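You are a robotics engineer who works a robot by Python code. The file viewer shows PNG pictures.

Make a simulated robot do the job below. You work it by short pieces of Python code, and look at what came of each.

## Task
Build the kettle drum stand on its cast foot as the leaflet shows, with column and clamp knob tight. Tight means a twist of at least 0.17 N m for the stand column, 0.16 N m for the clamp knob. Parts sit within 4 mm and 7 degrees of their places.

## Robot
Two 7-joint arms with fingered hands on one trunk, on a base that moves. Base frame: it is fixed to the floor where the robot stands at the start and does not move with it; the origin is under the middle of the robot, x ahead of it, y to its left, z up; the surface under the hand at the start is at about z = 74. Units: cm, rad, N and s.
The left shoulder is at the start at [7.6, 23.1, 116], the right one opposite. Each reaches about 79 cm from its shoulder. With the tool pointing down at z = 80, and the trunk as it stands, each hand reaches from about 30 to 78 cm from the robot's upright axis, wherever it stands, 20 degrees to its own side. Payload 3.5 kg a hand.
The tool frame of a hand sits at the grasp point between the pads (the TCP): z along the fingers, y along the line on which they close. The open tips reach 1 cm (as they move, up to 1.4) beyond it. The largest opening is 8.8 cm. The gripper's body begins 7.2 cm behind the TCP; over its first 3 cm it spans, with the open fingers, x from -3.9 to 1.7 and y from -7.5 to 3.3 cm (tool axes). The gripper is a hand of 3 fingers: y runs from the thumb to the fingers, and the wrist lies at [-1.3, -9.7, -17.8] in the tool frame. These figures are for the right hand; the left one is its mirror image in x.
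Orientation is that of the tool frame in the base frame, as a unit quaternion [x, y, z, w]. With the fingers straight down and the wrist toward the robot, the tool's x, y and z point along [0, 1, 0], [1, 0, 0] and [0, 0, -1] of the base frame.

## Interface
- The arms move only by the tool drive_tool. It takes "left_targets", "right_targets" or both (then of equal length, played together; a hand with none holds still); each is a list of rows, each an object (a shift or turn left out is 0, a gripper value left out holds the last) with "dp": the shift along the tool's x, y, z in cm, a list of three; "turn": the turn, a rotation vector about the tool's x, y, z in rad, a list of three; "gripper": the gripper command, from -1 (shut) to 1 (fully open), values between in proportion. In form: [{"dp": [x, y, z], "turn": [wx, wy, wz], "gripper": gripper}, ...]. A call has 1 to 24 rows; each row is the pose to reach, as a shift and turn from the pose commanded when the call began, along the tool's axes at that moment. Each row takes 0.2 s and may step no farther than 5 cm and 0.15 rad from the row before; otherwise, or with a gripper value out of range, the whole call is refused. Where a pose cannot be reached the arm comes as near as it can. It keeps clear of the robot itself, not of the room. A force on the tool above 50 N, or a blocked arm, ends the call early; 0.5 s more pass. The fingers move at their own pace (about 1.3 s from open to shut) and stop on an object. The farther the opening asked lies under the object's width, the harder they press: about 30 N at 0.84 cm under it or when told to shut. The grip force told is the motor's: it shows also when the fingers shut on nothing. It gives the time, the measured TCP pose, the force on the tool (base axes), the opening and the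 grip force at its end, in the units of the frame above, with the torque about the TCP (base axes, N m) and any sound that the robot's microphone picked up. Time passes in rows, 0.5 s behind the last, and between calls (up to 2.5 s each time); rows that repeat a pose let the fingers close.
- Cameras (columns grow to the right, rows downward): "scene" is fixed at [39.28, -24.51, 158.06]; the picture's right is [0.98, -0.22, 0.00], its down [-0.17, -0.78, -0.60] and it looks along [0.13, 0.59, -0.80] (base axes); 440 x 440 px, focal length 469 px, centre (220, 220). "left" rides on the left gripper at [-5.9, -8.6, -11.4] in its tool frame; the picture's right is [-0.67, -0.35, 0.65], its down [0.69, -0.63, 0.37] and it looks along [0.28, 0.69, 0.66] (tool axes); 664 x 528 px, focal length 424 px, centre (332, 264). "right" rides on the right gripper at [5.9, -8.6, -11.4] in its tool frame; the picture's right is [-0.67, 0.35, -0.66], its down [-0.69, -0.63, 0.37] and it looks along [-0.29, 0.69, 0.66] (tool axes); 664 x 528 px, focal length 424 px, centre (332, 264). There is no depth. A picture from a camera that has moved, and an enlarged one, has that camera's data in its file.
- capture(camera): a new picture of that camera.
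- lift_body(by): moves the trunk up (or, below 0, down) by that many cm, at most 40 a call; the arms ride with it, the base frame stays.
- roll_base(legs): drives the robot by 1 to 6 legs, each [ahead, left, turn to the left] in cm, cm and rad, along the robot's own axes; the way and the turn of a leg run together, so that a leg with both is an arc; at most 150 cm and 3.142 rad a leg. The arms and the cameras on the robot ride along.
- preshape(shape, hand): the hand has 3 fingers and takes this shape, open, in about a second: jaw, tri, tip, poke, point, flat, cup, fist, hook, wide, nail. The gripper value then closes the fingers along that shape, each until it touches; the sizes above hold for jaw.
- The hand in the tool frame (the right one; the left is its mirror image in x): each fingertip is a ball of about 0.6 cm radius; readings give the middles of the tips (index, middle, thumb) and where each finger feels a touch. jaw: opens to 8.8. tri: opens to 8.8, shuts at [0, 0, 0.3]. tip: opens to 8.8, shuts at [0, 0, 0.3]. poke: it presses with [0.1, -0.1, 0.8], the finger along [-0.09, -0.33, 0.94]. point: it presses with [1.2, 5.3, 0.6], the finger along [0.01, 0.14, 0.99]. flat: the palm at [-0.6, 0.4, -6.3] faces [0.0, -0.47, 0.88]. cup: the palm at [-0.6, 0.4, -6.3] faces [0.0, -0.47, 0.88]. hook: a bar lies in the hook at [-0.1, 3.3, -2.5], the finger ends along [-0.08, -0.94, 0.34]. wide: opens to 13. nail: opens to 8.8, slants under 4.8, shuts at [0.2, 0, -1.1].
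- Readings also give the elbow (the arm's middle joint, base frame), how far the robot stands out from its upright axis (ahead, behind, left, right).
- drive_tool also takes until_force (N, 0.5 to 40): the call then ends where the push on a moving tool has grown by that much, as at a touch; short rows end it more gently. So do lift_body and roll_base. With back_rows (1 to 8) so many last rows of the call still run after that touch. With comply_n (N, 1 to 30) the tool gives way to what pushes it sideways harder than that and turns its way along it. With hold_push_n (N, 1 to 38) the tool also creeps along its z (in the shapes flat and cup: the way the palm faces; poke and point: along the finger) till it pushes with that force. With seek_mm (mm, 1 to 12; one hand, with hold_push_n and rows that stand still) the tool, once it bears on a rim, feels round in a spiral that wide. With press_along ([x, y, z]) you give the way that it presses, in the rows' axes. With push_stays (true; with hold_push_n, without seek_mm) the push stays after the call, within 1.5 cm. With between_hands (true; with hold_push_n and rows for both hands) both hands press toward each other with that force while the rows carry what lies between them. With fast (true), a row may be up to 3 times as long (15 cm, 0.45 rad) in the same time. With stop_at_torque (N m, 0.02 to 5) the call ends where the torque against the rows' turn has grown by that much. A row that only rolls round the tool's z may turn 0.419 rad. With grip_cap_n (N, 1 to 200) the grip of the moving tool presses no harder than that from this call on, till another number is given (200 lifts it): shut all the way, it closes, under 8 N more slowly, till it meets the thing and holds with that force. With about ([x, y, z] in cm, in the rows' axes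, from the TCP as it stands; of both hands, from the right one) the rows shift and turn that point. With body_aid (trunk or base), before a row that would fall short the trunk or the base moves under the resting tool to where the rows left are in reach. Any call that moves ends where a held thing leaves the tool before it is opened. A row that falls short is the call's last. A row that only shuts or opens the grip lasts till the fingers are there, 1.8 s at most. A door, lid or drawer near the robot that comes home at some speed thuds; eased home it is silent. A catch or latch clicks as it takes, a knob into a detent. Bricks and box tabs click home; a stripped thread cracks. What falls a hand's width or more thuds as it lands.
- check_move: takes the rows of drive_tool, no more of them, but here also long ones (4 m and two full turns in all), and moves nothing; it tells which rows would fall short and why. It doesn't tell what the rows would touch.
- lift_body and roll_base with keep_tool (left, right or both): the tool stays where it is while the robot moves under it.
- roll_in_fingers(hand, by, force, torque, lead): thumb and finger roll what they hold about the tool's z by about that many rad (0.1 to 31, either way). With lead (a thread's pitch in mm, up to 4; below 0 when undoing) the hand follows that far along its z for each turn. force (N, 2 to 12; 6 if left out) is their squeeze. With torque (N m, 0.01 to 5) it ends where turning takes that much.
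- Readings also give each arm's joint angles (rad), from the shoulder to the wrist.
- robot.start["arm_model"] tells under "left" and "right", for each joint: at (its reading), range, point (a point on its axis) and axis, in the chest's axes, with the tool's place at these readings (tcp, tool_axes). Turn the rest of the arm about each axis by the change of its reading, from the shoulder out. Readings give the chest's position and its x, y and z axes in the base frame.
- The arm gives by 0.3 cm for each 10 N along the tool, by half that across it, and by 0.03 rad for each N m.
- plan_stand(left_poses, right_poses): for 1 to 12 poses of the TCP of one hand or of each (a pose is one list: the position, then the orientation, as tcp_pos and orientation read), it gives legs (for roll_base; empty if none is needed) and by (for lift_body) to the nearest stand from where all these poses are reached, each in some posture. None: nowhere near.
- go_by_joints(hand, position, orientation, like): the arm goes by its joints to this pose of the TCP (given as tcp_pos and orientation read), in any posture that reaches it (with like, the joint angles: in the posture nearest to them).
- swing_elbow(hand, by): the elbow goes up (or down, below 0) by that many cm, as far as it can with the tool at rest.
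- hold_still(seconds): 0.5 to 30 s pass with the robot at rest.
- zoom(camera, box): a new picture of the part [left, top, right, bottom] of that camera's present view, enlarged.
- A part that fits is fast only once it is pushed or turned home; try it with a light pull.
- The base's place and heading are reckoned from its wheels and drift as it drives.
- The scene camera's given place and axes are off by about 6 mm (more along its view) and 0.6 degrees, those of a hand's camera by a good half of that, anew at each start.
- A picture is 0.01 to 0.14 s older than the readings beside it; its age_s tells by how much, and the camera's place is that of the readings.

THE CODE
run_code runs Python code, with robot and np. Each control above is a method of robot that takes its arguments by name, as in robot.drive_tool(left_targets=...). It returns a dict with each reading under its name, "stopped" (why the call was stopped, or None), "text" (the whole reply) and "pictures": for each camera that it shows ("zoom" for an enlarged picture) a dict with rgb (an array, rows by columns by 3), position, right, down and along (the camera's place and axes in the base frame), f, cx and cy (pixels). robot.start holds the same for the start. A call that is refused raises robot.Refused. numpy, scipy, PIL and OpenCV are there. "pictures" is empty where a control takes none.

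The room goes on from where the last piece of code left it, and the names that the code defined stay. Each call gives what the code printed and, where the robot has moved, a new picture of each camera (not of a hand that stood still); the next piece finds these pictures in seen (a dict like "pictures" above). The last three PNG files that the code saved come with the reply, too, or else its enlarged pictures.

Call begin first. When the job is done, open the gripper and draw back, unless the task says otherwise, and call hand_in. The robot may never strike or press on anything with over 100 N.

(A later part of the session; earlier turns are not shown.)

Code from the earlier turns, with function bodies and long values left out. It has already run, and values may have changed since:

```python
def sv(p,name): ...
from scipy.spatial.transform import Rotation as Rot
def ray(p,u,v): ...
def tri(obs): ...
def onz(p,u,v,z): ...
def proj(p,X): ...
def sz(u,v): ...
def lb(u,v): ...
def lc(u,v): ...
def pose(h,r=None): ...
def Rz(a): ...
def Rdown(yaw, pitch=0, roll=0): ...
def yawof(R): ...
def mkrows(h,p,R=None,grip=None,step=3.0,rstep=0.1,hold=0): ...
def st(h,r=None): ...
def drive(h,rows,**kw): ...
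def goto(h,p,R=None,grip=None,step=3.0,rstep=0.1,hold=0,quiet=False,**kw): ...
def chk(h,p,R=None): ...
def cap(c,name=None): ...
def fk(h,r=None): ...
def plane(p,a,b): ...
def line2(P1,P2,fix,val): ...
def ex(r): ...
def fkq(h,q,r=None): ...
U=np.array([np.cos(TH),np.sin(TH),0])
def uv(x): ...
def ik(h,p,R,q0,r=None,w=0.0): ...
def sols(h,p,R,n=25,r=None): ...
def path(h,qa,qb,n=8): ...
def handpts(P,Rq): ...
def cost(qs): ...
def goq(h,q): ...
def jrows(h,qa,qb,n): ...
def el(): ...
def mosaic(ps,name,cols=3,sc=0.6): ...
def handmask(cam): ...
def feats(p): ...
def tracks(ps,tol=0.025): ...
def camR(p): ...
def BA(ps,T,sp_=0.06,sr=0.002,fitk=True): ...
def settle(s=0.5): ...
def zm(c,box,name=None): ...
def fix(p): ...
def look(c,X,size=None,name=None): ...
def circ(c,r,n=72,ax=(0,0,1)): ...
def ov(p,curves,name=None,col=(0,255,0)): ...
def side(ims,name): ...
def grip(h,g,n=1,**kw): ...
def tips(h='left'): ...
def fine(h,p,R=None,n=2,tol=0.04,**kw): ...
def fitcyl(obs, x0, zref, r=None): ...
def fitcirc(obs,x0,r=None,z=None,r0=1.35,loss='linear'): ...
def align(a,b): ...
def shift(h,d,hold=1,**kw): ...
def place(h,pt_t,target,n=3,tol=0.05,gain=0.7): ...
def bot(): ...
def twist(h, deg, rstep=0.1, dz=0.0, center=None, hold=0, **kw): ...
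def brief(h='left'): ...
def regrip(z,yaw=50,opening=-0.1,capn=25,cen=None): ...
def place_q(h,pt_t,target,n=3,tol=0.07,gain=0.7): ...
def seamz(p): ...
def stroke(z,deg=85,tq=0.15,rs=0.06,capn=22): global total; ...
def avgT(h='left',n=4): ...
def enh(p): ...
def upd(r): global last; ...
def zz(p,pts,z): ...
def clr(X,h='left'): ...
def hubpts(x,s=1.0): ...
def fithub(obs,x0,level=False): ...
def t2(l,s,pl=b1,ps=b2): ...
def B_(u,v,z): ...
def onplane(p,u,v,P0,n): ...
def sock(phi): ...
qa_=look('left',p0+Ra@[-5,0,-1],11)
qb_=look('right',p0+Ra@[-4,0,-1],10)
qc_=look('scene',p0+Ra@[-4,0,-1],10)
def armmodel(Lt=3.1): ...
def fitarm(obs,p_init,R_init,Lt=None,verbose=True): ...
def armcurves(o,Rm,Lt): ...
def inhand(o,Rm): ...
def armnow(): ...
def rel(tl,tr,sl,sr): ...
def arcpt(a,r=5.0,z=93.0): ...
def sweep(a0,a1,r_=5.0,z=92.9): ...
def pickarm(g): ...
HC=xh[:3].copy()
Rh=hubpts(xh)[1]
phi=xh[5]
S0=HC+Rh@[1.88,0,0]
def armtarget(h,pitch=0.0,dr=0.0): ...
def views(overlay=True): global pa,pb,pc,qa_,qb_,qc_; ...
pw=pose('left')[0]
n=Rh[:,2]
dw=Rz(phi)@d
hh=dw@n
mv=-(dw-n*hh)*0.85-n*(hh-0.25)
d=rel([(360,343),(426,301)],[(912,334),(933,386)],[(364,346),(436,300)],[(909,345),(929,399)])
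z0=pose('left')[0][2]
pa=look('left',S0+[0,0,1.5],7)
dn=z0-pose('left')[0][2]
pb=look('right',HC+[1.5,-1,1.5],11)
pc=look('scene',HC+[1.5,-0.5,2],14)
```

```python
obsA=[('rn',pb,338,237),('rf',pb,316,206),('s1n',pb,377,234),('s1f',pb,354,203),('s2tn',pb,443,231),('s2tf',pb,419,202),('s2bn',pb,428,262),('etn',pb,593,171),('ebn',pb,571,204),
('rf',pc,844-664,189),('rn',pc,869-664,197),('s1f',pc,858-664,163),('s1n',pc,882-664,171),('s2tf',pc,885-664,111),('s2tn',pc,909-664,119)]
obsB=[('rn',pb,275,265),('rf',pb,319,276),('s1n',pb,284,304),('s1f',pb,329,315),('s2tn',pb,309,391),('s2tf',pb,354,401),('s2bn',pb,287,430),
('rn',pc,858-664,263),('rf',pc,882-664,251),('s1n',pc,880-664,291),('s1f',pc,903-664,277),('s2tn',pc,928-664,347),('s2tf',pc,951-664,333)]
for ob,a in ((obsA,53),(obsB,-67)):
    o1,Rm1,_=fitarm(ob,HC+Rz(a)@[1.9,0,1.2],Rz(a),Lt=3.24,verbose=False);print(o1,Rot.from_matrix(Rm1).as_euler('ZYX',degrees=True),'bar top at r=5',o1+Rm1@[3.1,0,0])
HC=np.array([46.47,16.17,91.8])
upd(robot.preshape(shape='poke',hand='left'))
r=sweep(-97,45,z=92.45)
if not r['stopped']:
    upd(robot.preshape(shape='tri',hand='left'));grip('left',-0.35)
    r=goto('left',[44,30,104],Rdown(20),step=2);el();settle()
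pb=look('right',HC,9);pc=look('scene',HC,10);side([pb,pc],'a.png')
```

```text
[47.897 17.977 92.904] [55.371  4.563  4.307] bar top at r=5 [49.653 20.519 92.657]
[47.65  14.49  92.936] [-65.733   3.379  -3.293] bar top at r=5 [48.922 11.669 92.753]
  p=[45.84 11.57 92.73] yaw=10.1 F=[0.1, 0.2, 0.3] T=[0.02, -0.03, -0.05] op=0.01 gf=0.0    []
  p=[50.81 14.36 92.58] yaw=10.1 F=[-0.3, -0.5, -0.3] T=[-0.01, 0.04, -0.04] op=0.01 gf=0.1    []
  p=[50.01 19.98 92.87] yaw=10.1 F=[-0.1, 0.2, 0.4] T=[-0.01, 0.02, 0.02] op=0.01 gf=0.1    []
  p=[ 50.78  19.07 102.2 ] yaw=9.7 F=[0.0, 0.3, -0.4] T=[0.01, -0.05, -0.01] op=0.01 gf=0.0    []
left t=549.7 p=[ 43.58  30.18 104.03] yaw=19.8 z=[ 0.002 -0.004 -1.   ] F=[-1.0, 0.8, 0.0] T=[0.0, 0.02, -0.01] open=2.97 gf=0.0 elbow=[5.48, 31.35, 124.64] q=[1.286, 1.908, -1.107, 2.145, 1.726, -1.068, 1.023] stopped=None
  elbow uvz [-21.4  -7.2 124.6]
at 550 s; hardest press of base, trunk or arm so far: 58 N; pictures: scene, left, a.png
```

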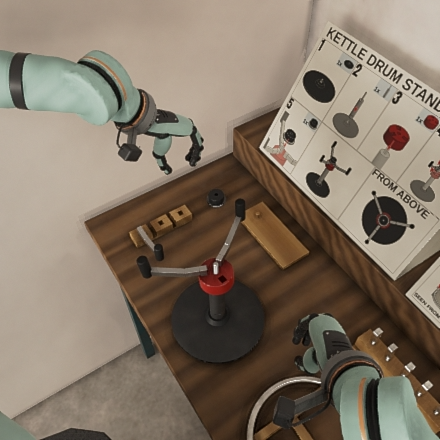

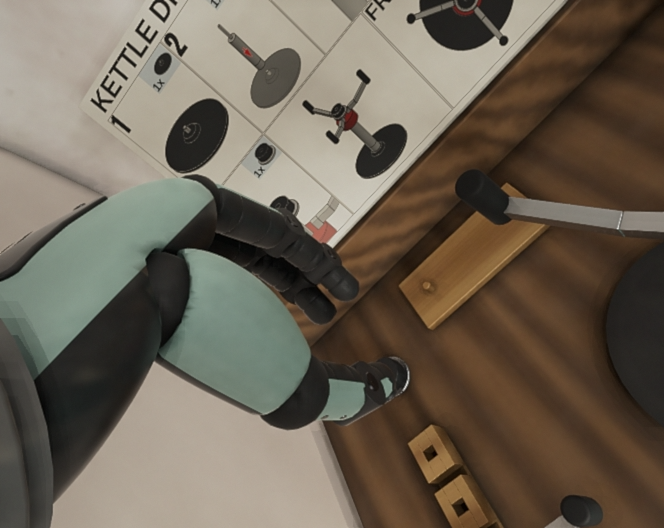

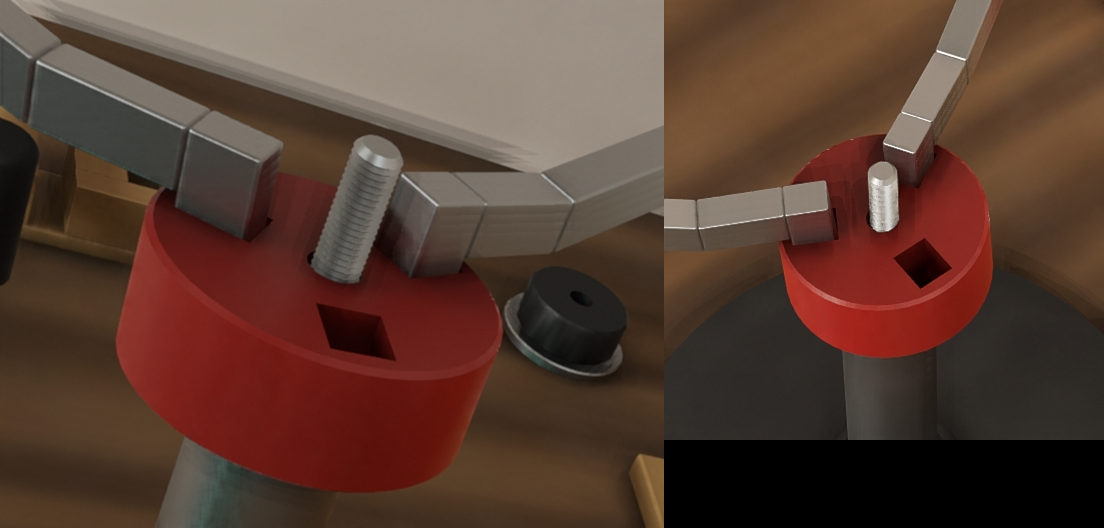

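```python
oR=[(pb,u,v) for u,v in [(317,303),(378,316),(397,361),(333,348)]]
oS=[(pc,u-664,v) for u,v in [(894,260),(924,239),(952,269),(921,289)]]
C4=np.array([tri([a,b])[0] for a,b in zip(oR,oS)]);print(C4)
S0=C4.mean(0);e=(C4[3]+C4[2]-C4[0]-C4[1]);phi=np.degrees(np.arctan2(e[1],e[0]));print(S0,phi)
lean=np.radians(3.5)*np.array([np.cos(np.radians(phi+180)),np.sin(np.radians(phi+180)),0])
Rh=align(np.array([0,0,1.]),(lean+[0,0,1])/np.linalg.norm(lean+[0,0,1]))@Rz(phi)
g3=B_(8.36,-12.8,77.66)
r=goto('left',g3+[2,0,22],Rdown(20.4),step=2);el()
upd(robot.swing_elbow(hand='left',by=-7));el()
chk('left',g3,Rdown(20.4))
r=goto('left',g3+[0,0,10],Rdown(20.4),step=2);el()
r=goto('left',g3+[0,0,2.5],Rdown(20.4),step=0.8,hold=1,until_force=3);el()
place('left',np.zeros(3),g3+[0,0,2.3],gain=0.6);settle();tips()
pa=look('left',g3,10);pc=look('scene',g3+[0,0,1],12)
cv=[[B_(u,v,77.95) for v in np.arange(-13.4,-9.8,0.05)] for u in (7.9,8.83)]
side([ov(pa,cv),ov(pc,cv)],'a.png')
```

```text
[[46.5   14.887 91.789]
 [47.439 15.366 91.75 ]
 [47.971 14.207 91.854]
 [47.011 13.796 91.849]]
[47.23  14.564 91.811] -65.1091004551134
left t=551.8 p=[37.41 36.45 99.68] yaw=20.8 z=[-0.002  0.001 -1.   ] F=[0.3, 0.0, -0.1] T=[-0.01, 0.01, -0.04] open=2.97 gf=0.1 elbow=[1.05, 28.94, 127.08] q=[1.143, 2.098, -1.26, 2.098, 1.737, -0.703, 0.653] stopped=None
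  elbow uvz [-26.4  -8.  127.1]  
  elbow uvz [-27.4  -6.6 120.2]  
every row is in reach
left fingertips at the last pose, as now bent (base frame): [[37.3, 36.6, 77.3], [36.9, 37.9, 77.3], [33.2, 35.8, 77.4]]
left t=556.3 p=[35.14 36.69 87.56] yaw=20.2 z=[-0.004 -0.002 -1.   ] F=[-0.3, 1.2, 0.3] T=[0.0, 0.03, 0.0] open=2.99 gf=0.2 elbow=[3.43, 31.36, 123.78] q=[2.061, 1.957, -2.576, 2.032, 1.004, -0.393, 0.99] stopped=None
  elbow uvz [-23.3  -6.5 123.8]  
left t=559.6 p=[35.42 36.38 80.19] yaw=20.6 z=[ 0.004 -0.001 -1.   ] F=[-0.2, -0.7, -0.2] T=[-0.01, 0.0, 0.0] open=2.99 gf=0.0 elbow=[8.68, 32.82, 121.43] q=[1.384, 1.742, -2.128, 1.95, 0.103, -0.328, 1.929] stopped=None
  elbow uvz [-17.9  -7.  121.4]  
  point at [35.24 36.41 80.  ]
  tips [[-0.73, 2.01, 0.23], [0.69, 2.15, 0.37], [-0.06, -2.09, 0.19]] open 2.99 gf 0.1 []
at 562 s; hardest press of base, trunk or arm so far: 58 N; pictures: scene, left, a.png
```

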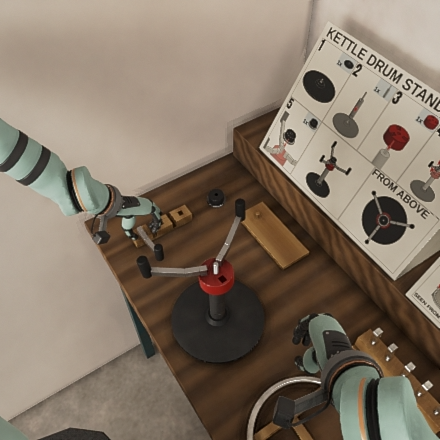

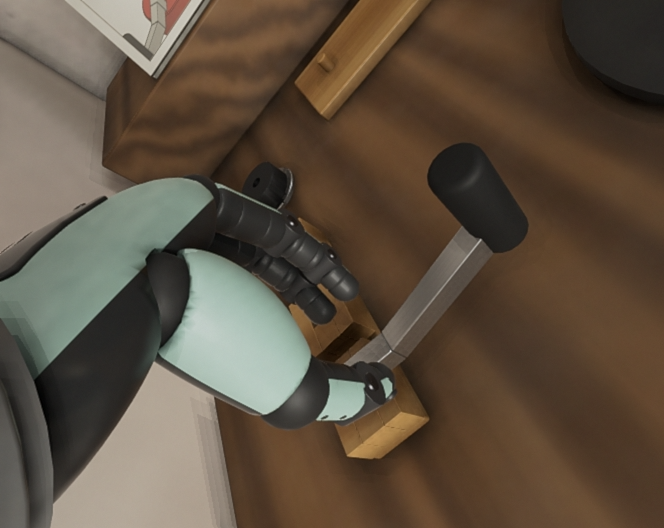

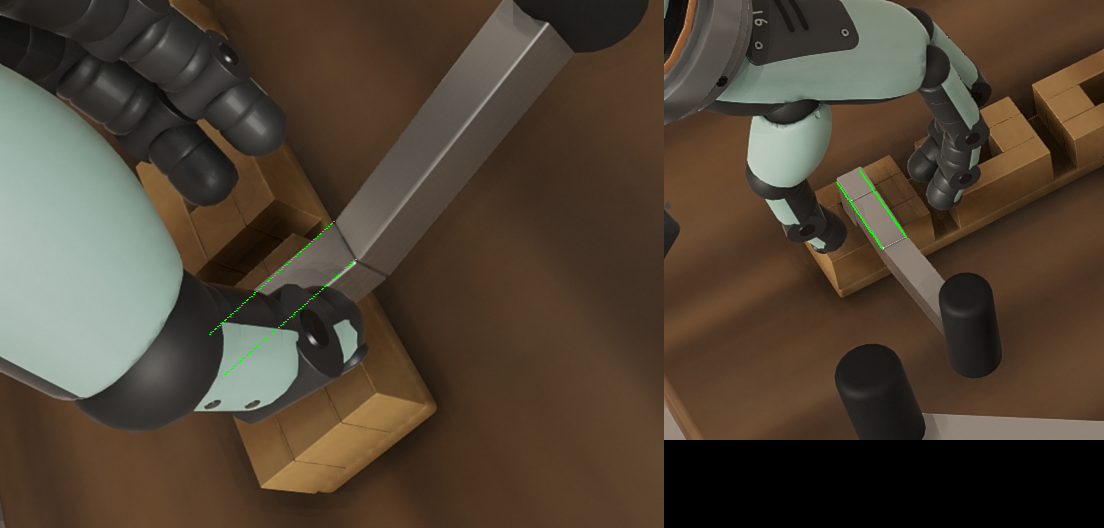

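```python
r=pickarm(g3+0.12*U);st('left')
p0,Ra=pose('left')
pa=look('left',p0+Ra@[-3,0,0],14);pc=look('scene',p0+Ra@[-2,0,0],16)
side([pa,pc],'a.png')
```

```text
p=[35.46 36.68 77.7 ] yaw=20.6 F=[-0.1, 1.3, 0.8] T=[0.0, -0.03, 0.0] op=2.99 gf=0.1    []
  point at [35.43 36.57 77.58]
  p=[35.39 36.59 77.6 ] yaw=20.6 F=[0.5, 0.16, 0.36] T=[-0.02, -0.04, -0.01] op=0.46 gf=4.7    []
  tips [[-0.71, 0.67, 0.46], [0.7, 0.71, 0.39], [-0.01, -1.18, 0.28]] open 0.46 gf 4.7 [('left_touch', [[-0.69, 0.25, 0.43], [0.71, 0.27, 0.38], [0.01, -0.85, 0.25]])]
  p=[35.4  36.59 77.6 ] yaw=20.6 F=[1.14, 0.61, -0.33] T=[0.06, -0.01, 0.0] op=0.45 gf=9.1    []
  tips [[-0.69, 0.57, 0.25], [0.73, 0.57, 0.43], [-0.01, -1.18, 0.28]] open 0.45 gf 9.1 [('left_touch', [[-0.76, 0.19, 0.4], [0.68, 0.19, 0.38], [-0.04, -0.88, 0.22]])]
  p=[35.47 36.66 80.55] yaw=20.6 F=[0.4, 0.6, -0.7] T=[-0.02, 0.01, 0.01] op=0.45 gf=8.9    []
  tips [[-0.72, 0.57, 0.37], [0.68, 0.54, 0.35], [-0.14, -1.23, 0.21]] open 0.45 gf 8.9 [('left_touch', [[-0.64, 0.17, 0.27], [0.7, 0.22, 0.28], [-0.15, -0.83, 0.25]])]
left t=570.2 p=[35.47 36.66 80.55] yaw=20.6 z=[ 0.006  0.001 -1.   ] F=[0.4, 0.6, -0.7] T=[-0.02, 0.01, 0.01] open=0.45 gf=8.9 elbow=[8.49, 32.86, 121.66] q=[1.388, 1.747, -2.121, 1.944, 0.145, -0.316, 1.881] stopped=None
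at 570 s; hardest press of base, trunk or arm so far: 58 N; pictures: scene, left, a.png
```

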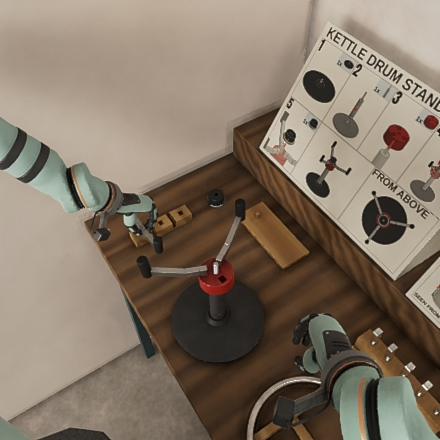

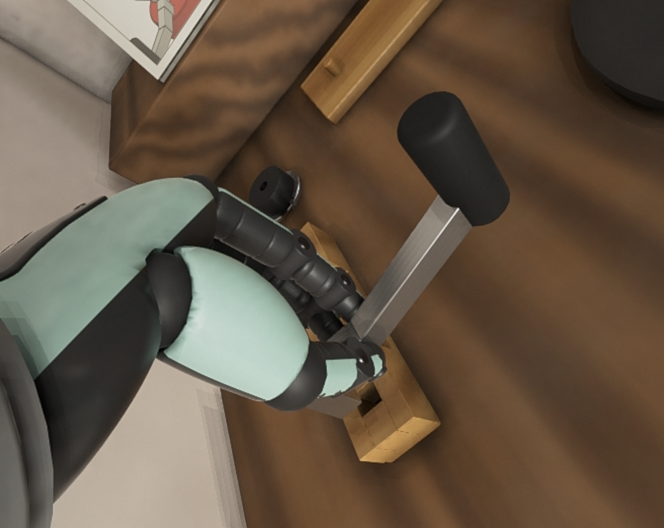

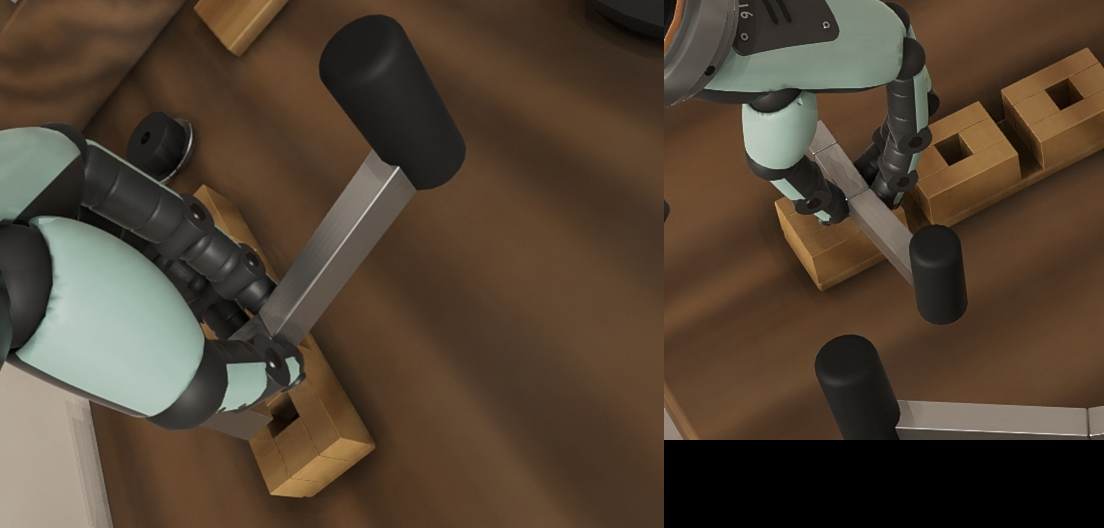

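```python
o_t=np.array([2.35,-0.3,-0.5]);Rm_t=np.array([[-1,0,0],[0,1,0],[0,0,-1.]])
r=goto('left',[36,36.7,84],Rdown(21),step=1.5,quiet=True)
r=goto('left',[42,37,102],Rdown(22),step=2.2);el()
pt,Rt=armtarget(2.0,dr=0.4);Rt=Rdown(phi+90)
if not r['stopped']: r=goto('left',[pt[0],pt[1],102],Rt,step=2.5,quiet=True)
if not r['stopped']: r=goto('left',pt,Rt,step=1.2,hold=2,until_force=4);el();tips()
views(False)
```

```text
left t=573.4 p=[ 41.99  36.92 102.16] yaw=22.2 z=[ 0.003 -0.002 -1.   ] F=[-1.0, -0.1, -0.8] T=[0.04, 0.01, -0.02] open=0.49 gf=8.8 elbow=[3.97, 30.95, 125.08] q=[2.002, 1.953, -1.976, 1.981, 1.717, -0.92, 0.771] stopped=None
  elbow uvz [-22.9  -7.1 125.1]  
left t=579.1 p=[48.59 12.37 96.6 ] yaw=25.1 z=[ 0.006  0.001 -1.   ] F=[-0.2, 0.1, -0.2] T=[0.03, 0.0, 0.0] open=0.51 gf=9.2 elbow=[22.98, 29.73, 126.99] q=[1.906, 1.312, -1.857, 2.381, 1.29, -1.365, 2.159] stopped=None
  elbow uvz [ -5.6 -14.9 127. ]  
  tips [[-0.72, 0.57, 0.37], [0.78, 0.53, 0.39], [-0.08, -1.14, 0.17]] open 0.51 gf 9.2 [('left_touch', [[-0.76, 0.25, 0.27], [0.81, 0.21, 0.43], [0.02, -0.67, 0.14]])]
model tenon bottom [47.338 14.375 93.853] socket [47.23  14.564 91.811] [-64.934  -0.07    0.316]
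at 579 s; hardest press of base, trunk or arm so far: 58 N; pictures: scene, left, a.png, b.png
```

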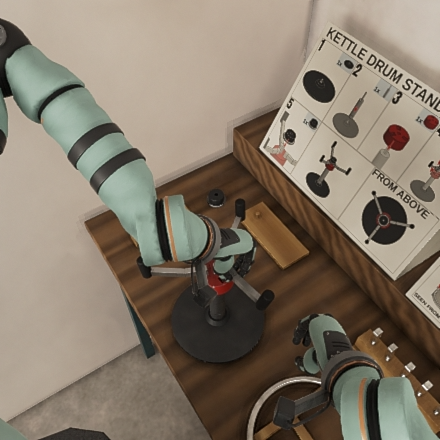

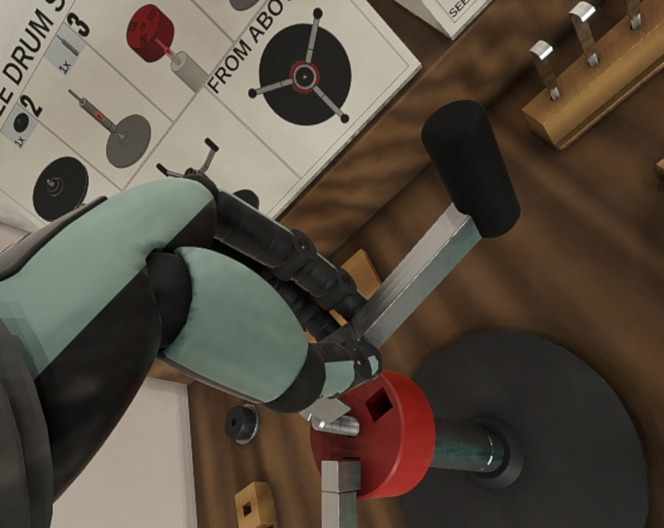

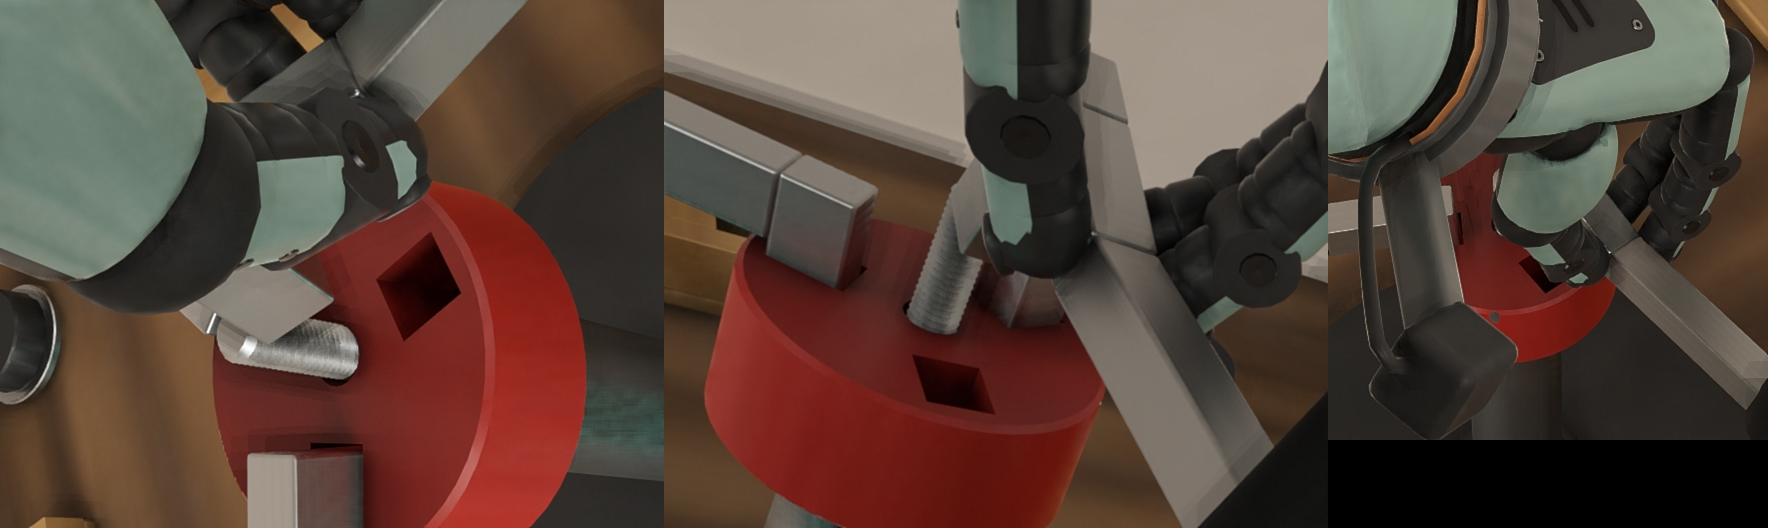

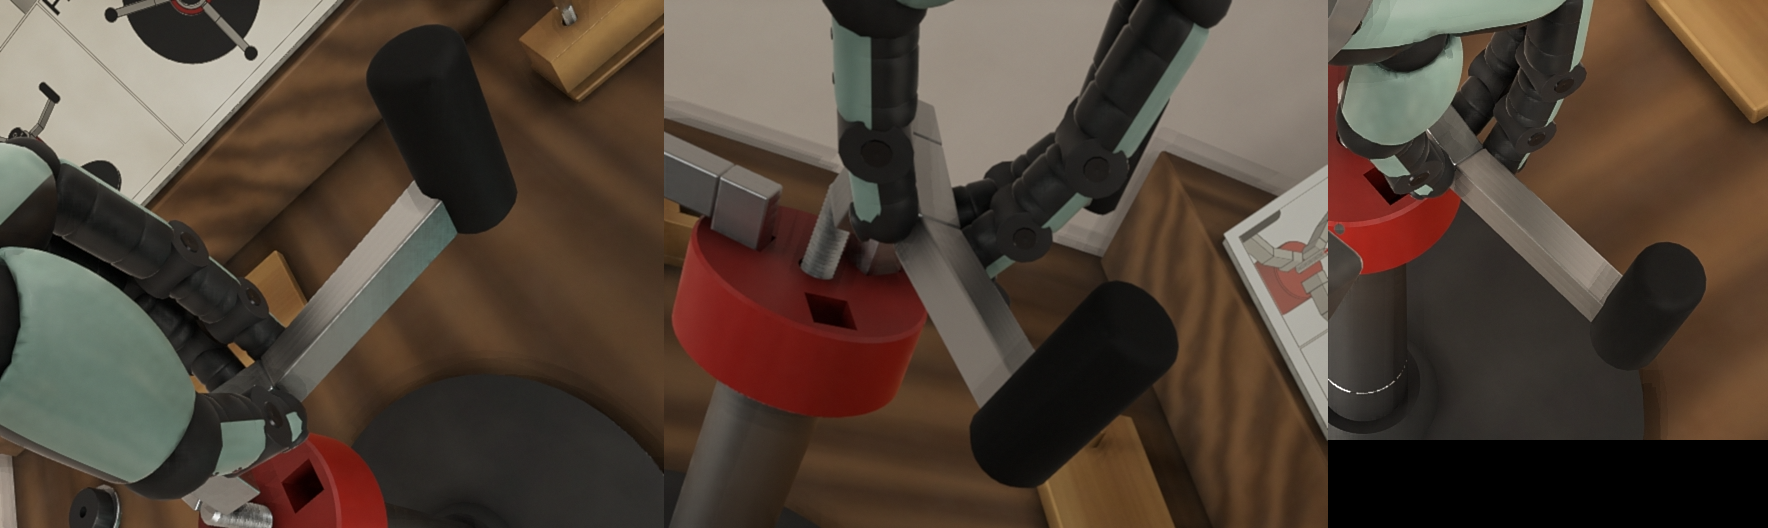

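```python
obs=[('tbon',pa,333,299),('tbin',pa,272,344),('s2tn',pa,357,93),('s2tf',pa,334,38),('s2bn',pa,413,120),
('tbin',pb,952-664,188),('tbon',pb,961-664,254),('s2tn',pb,1094-664,233),('s2tf',pb,1155-664,253),('s2bn',pb,1057-664,290),('s1f',pb,1127-664,123),('rf',pb,1115-664,63),
('s2tn',pc,1611-1328,253),('s2tf',pc,1639-1328,236),
('etn',qa_,440,201),('ebn',qa_,456,234),('etf',qa_,414,181),('etn',qb_,1012-664,372),('ebn',qb_,979-664,407),('etn',qc_,1604-1328,300),('ebn',qc_,1594-1328,323)]
o,Rm,_=fitarm(obs,S0+[0,0,5],Rz(-65),Lt=3.24,verbose=False);print(o,Rot.from_matrix(Rm).as_euler('ZYX',degrees=True))
o_t,Rm_t=inhand(o,Rm)
pt,Rt=armtarget(0.6,pitch=1.0);print(pt,Rt[:,2]);chk('left',pt,Rt)
r=goto('left',pt,Rt,step=0.5,rstep=0.06,hold=2);el()
pa=look('left',S0+[0,0,1.5],7);pb=look('right',S0+[0,0,1.8],7);side([pa,pb],'a.png')
```

```text
[47.486 14.568 97.411] [-65.849  11.862  -6.243]
[48.367 12.442 95.486] [ 0.206 -0.179 -0.962]
every row is in reach
left fingertips at the last pose, as now bent (base frame): [[49.2, 12.1, 95.4], [48.7, 13.4, 95.0], [47.3, 12.0, 95.2]]
left t=580.6 p=[48.48 12.65 95.58] yaw=26.0 z=[ 0.205 -0.177 -0.963] F=[-0.3, -0.8, -1.1] T=[-0.02, -0.04, -0.01] open=0.48 gf=9.3 elbow=[18.36, 32.13, 123.9] q=[1.703, 1.47, -1.803, 2.457, 0.874, -1.136, 2.272] stopped=None
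  elbow uvz [ -9.  -11.  123.9]
at 581 s; hardest press of base, trunk or arm so far: 58 N; pictures: scene, left, a.png
```

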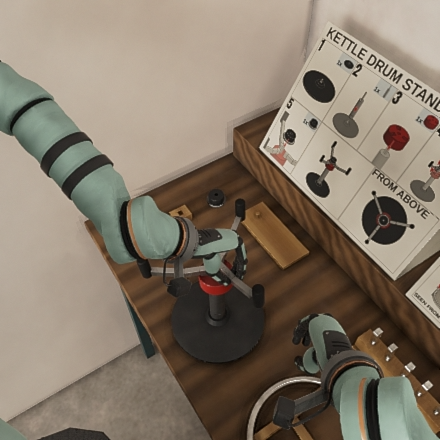

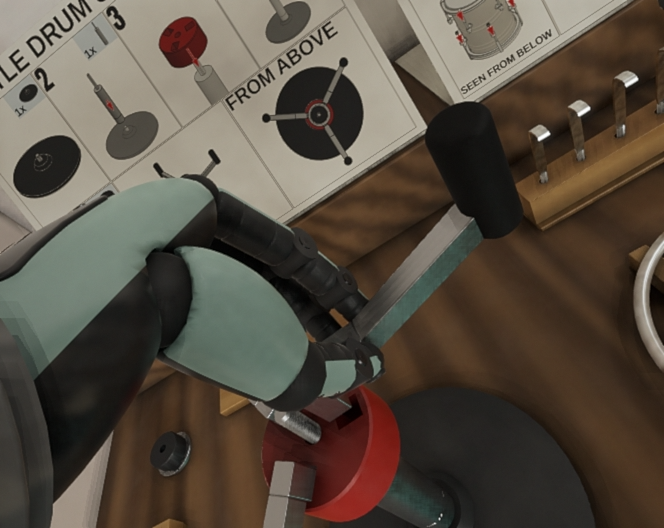

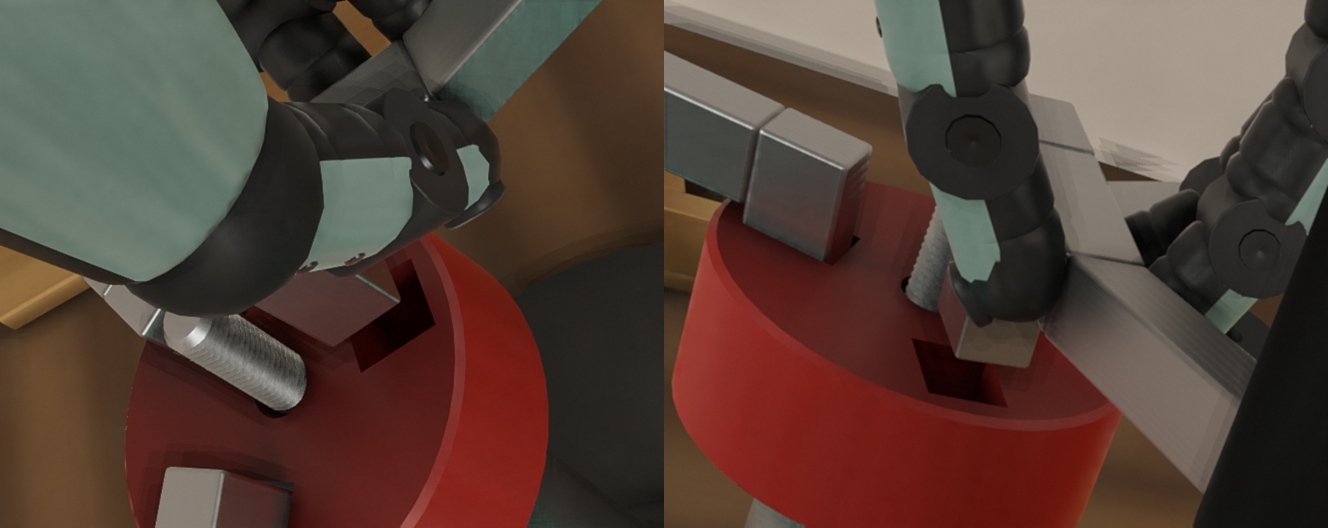

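```python
d=rel([(335,347),(400,299)],[(937,304),(956,358)],[(361,372),(435,322)],[(912,339),(928,393)])
n=Rh[:,2];pw=pose('left')[0];dw=Rz(phi)@d;hh=dw@n
mv=-(dw-n*hh)*0.75-n*(hh-0.3);print(mv)
shift('left',mv,step=0.3,hold=2);brief();print(pose('left')[0]-pw)
pa=look('left',S0+[0,0,1.5],7);pb=look('right',S0+[0,0,1.8],7);side([pa,pb],'a.png')
```

```text
tenon-socket (radial, tangential, up) [-0.089  0.142  0.584] yaw t/s -62.2 -67.6
[-0.073 -0.097 -0.285]
  p=[48.38 12.43 95.26] yaw=25.9 F=[0.33, 0.08, -0.02] T=[0.0, -0.03, -0.03] op=0.48 gf=9.3    []
[-0.1  -0.22 -0.32]
at 582 s; hardest press of base, trunk or arm so far: 58 N; pictures: scene, left, a.png
```

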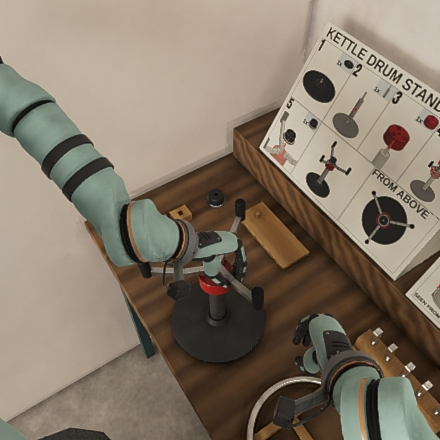

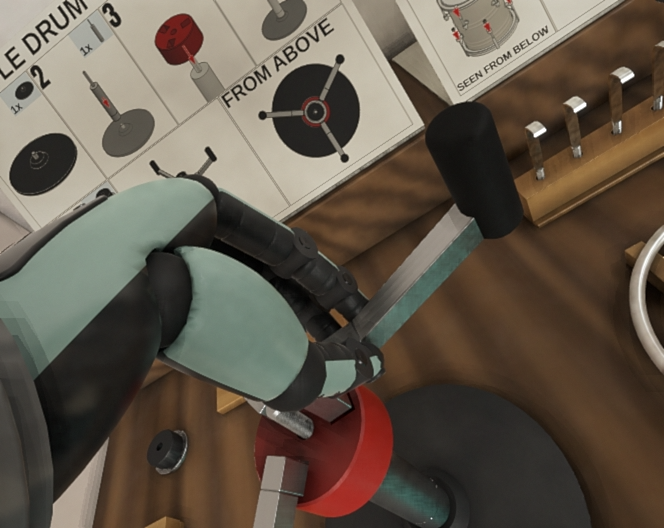

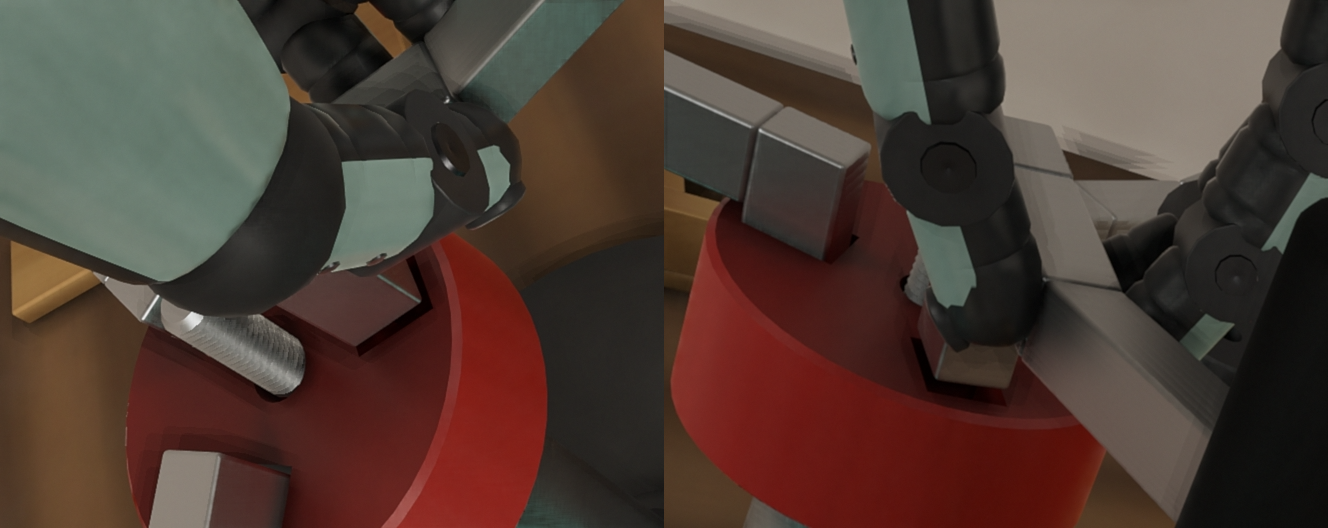

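```python
d=rel([(355,348),(422,301)],[(917,329),(935,381)],[(359,356),(433,306)],[(911,337),(927,391)])
z0=pose('left')[0][2]
r=shift('left',-n*1.2+Rz(phi)@[-d[0]*0.5,-d[1]*0.5,0],step=0.15,hold=0,until_force=3);brief();print('down',z0-pose('left')[0][2])
pa=look('left',S0+[0,0,1.5],7);pb=look('right',S0+[0,0,1.8],7);side([pa,pb],'a.png')
```

```text
tenon-socket (radial, tangential, up) [-0.012 -0.011  0.157] yaw t/s -64.9 -67.8
  p=[48.17 12.35 94.15] yaw=25.9 F=[-0.4, -0.1, -0.3] T=[0.01, 0.01, 0.02] op=0.48 gf=9.1    []
down 1.1099999999999994
at 584 s; hardest press of base, trunk or arm so far: 58 N; pictures: scene, left, a.png
```

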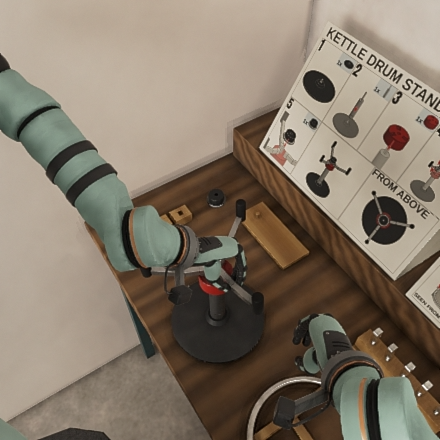

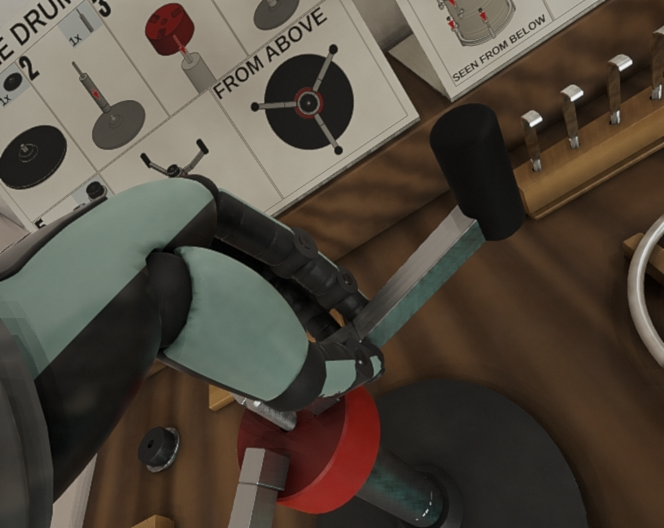

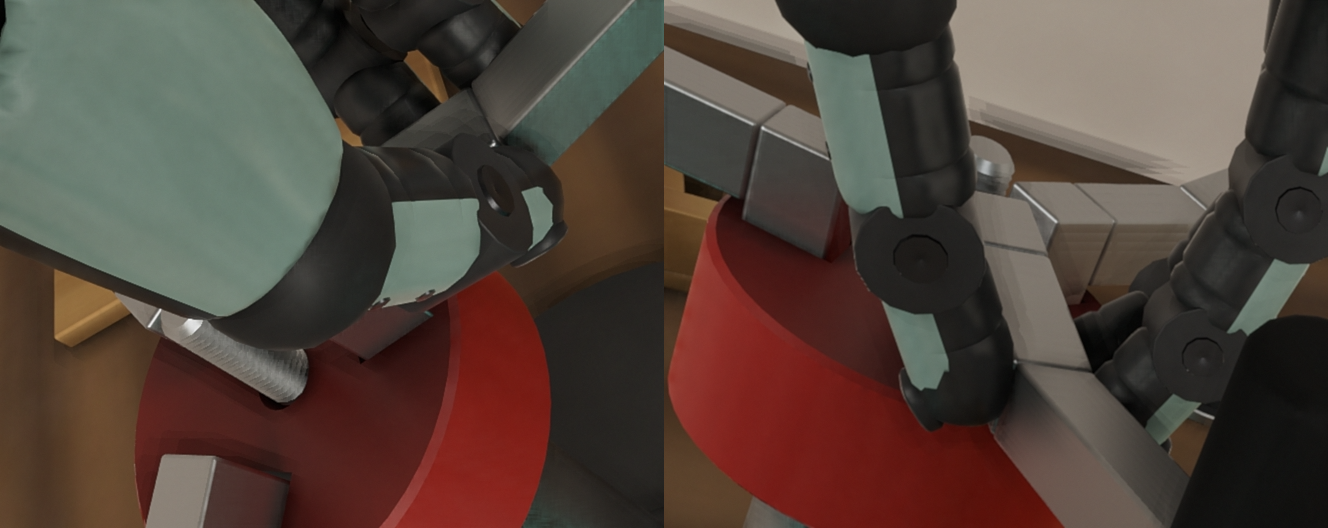

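```python
r=shift('left',[0.02,0,-1.25],step=0.1,hold=0,until_force=3.0);brief();dn=z0-pose('left')[0][2];print('down',dn)
if dn>1.8:
    grip('left',-0.4);brief()
    r=shift('left',[0,0,9.5],step=0.8,until_force=4);brief()
    r=goto('left',[45,17,104],Rdown(20),step=2);el();settle()
pa=look('left',HC+[0,0,1],10);pb=look('right',HC+[0,0,1],9);pc=look('scene',HC+[0,0,1],12);side([pa,pb,pc],'a.png')
```

```text
p=[48.39 12.4  92.82] yaw=25.9 F=[0.8, -0.9, 0.4] T=[0.02, -0.01, 0.01] op=0.48 gf=8.9    []
down 2.440000000000012
  p=[48.35 12.43 92.8 ] yaw=25.9 F=[0.47, -0.28, 0.23] T=[0.02, 0.01, -0.03] op=2.48 gf=0.1    []
  p=[ 48.23  12.4  102.47] yaw=25.9 F=[0.3, 0.2, -0.1] T=[0.01, 0.0, 0.01] op=2.49 gf=0.1    []
left t=593.2 p=[ 45.07  16.83 103.76] yaw=19.5 z=[ 0.006  0.001 -1.   ] F=[0.3, -1.3, -0.9] T=[0.03, 0.02, 0.0] open=2.49 gf=0.1 elbow=[12.57, 31.36, 127.77] q=[1.99, 1.658, -1.751, 2.431, 1.531, -1.278, 1.681] stopped=None
  elbow uvz [-14.7  -9.7 127.8]
at 594 s; hardest press of base, trunk or arm so far: 58 N; pictures: scene, left, a.png
```

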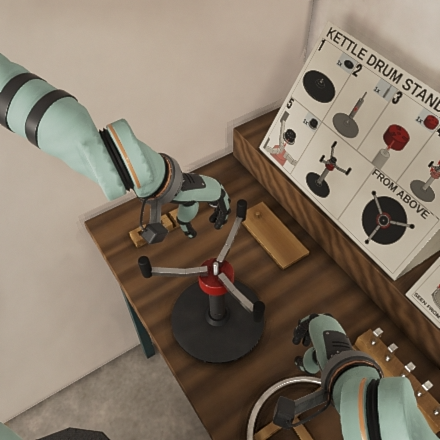

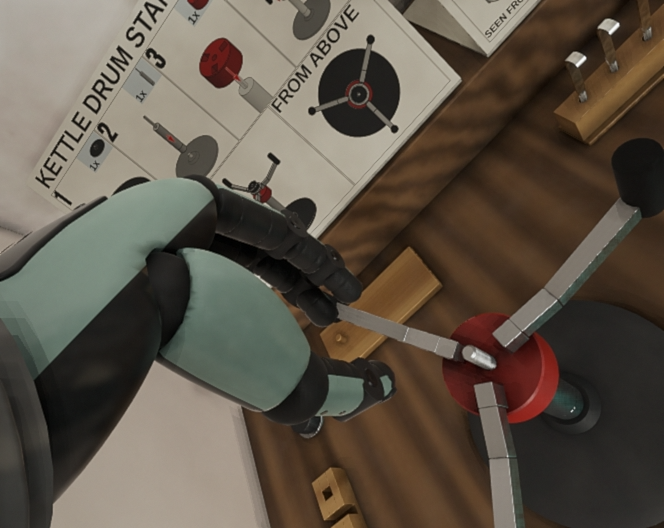

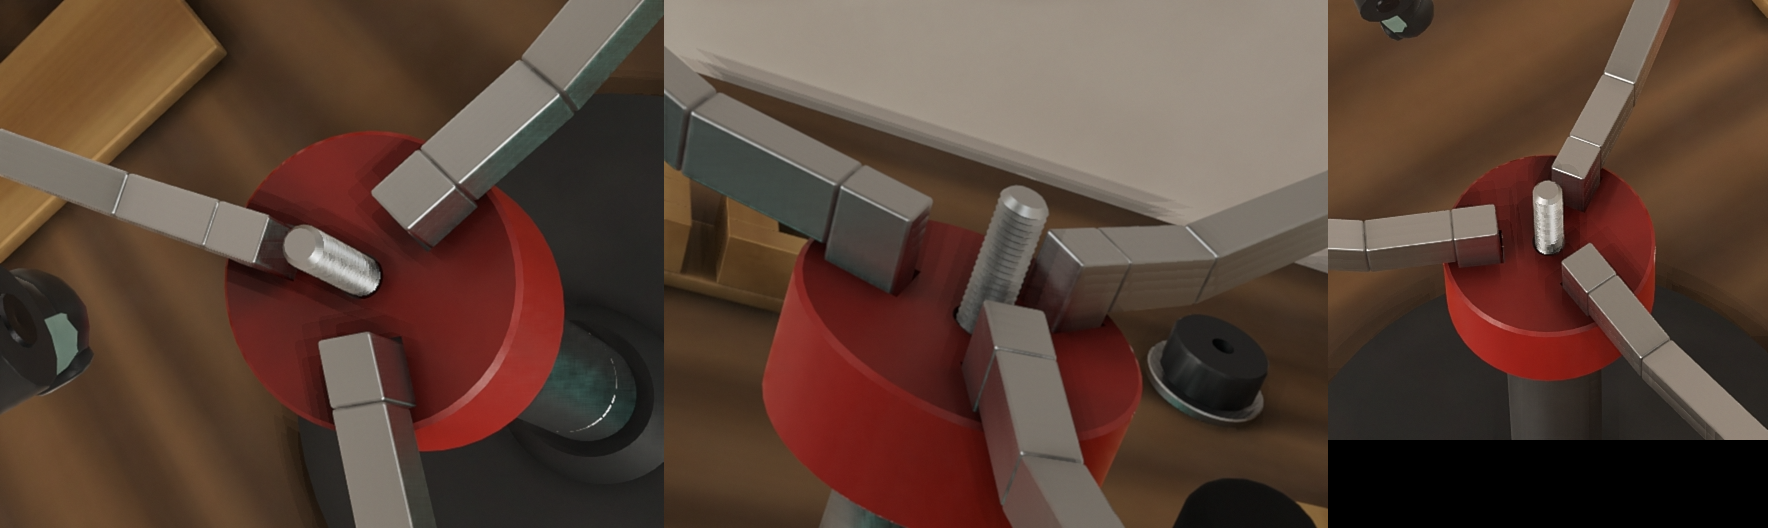

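```python
def R_(pts): return [(k,pb,u-664,v) for k,u,v in pts]
def S_(pts): return [(k,pc,u-1328,v) for k,u,v in pts]
def L_(pts): return [(k,pa,u,v) for k,u,v in pts]
ob1=L_([('rn',319,340),('rf',371,332),('s1n',332,408),('s1f',383,401)])+R_([('rf',911,221),('rn',932,200),('s1f',838,184),('s1n',863,163),('s2tf',690,113),('s2tn',718,92)])+S_([('rf',1498,233),('rn',1494,205),('s1f',1455,238),('s1n',1452,210),('s2tf',1366,248),('s2tn',1364,220)])
ob2=L_([('rn',268,216),('rf',254,266),('s1n',219,201),('s1f',205,247),('s2tn',127,174),('s2tf',114,215)])+R_([('rn',1085,267),('rf',1051,229),('s1n',1130,263),('s1f',1098,227),('s2tn',1218,258),('s2tf',1187,224)])+S_([('rf',1554,166),('rn',1584,177),('s1f',1570,137),('s1n',1600,147),('s2tf',1605,72),('s2tn',1634,81)])
ob3=L_([('rn',408,227),('rf',372,193),('s1n',457,184),('s1f',419,149),('s2tn',560,92),('s2tf',522,60)])+R_([('rn',985,301),('rf',1044,311),('s1n',996,348),('s1f',1056,360),('s2tn',1022,453),('s2tf',1083,463)])+S_([('rn',1563,260),('rf',1592,244),('s1n',1588,293),('s1f',1616,277),('s2tn',1641,359),('s2tf',1669,341)])
for ob,a in ((ob1,174),(ob2,54),(ob3,-66)):
    o1,Rm1,_=fitarm(ob,HC+Rz(a)@[1.9,0,1.2],Rz(a),Lt=3.24,verbose=False);print(o1,Rz(-a)@(o1-HC),Rot.from_matrix(Rm1).as_euler('ZYX',degrees=True))
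CT,e=tri([(pa,303,243),(pb,1024-664,198),(pc,1547-1328,190)]);print('stud top',CT,e)
r=goto('left',[48,32,104],Rdown(30),step=2,quiet=True)
r=goto('left',[51,43,84],Rdown(40),step=2);el();settle()
KN=np.array([53.3,46.5,75.5])
ka=look('left',KN,7);kb=look('right',KN,7);kc=look('scene',KN,7);side([ka,kb,kc],'a.png')
```

```text
[44.502 16.399 92.991] [ 1.981 -0.022  1.191] [170.909   4.381  -2.259]
[47.703 17.83  92.979] [ 2.068 -0.022  1.179] [53.803  2.886  2.208]
[47.235 14.242 93.019] [ 2.072 -0.085  1.219] [-67.152   1.864   1.999]
stud top [46.507 16.134 94.221] [0.063 0.033 0.088]
left t=598.6 p=[50.98 43.11 84.1 ] yaw=39.8 z=[-0.001 -0.006 -1.   ] F=[0.0, -0.1, 0.2] T=[-0.01, -0.05, -0.02] open=2.49 gf=0.1 elbow=[19.88, 32.45, 119.11] q=[1.496, 1.375, -1.951, 1.45, 1.204, -0.55, 1.386] stopped=None
  elbow uvz [ -7.5 -11.2 119.1]
at 599 s; hardest press of base, trunk or arm so far: 58 N; pictures: scene, left, a.png
```

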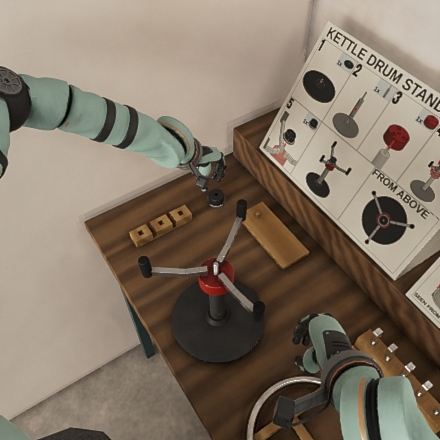

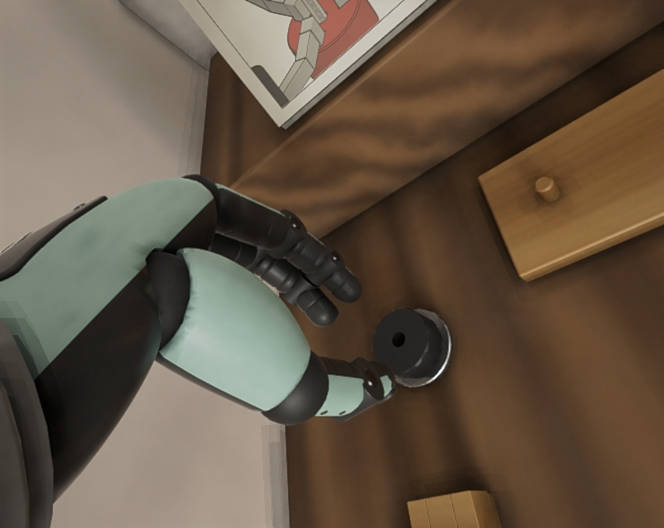

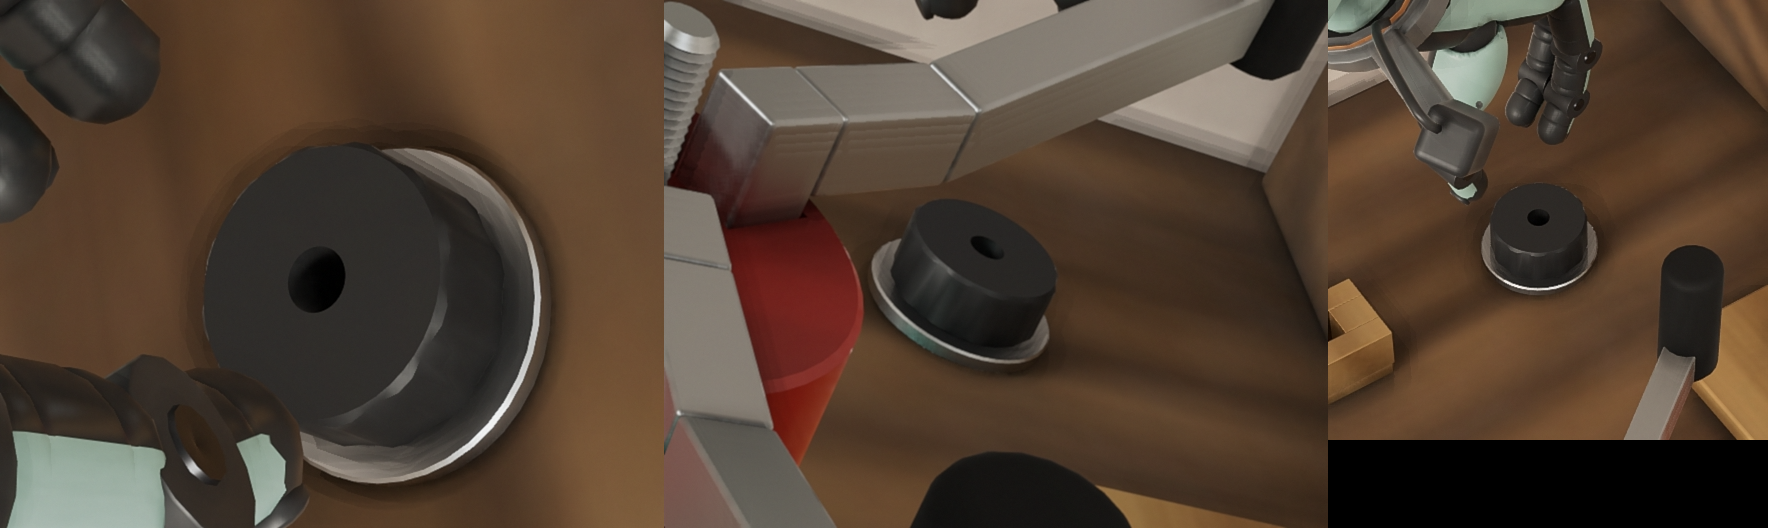

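```python
KT,e=tri([(ka,317,279),(kb,987-664,248),(kc,1538-1328,217)]);print(KT,e,uv(KT))
print('top rim',fitcirc([(ka,204,290),(ka,345,143),(ka,250,180),(ka,438,250),(ka,405,370),(kb,940-664,199),(kb,1056-664,275),(kb,910-664,225),(kb,1020-664,305),(kc,1490-1328,217),(kc,1586-1328,217),(kc,1538-1328,183)],KT,r0=1.8))
print('flange',fitcirc([(ka,538,300),(ka,485,432),(ka,400,482),(ka,500,190),(kb,872-664,265),(kb,1005-664,362),(kb,1048-664,330),(kc,1482-1328,247),(kc,1540-1328,289),(kc,1597-1328,247)],KT-[0,0,2],r0=2.2))
print('hole r',np.linalg.norm(zz(ka,[(320,247),(314,312),(288,282),(345,277)],KT[2])-onz(ka,317,279,KT[2]),axis=1))
```

```text
[52.949 46.466 75.832] [0.066 0.015 0.054] [28.373 -9.627 75.832]
top rim (array([52.974, 46.659, 75.592,  1.886]), np.float64(0.064))
flange (array([52.942, 46.452, 74.203,  2.277]), np.float64(0.025))
hole r [0.427 0.435 0.451 0.426]
at 599 s; hardest press of base, trunk or arm so far: 58 N; pictures: none, as the robot has not moved
```

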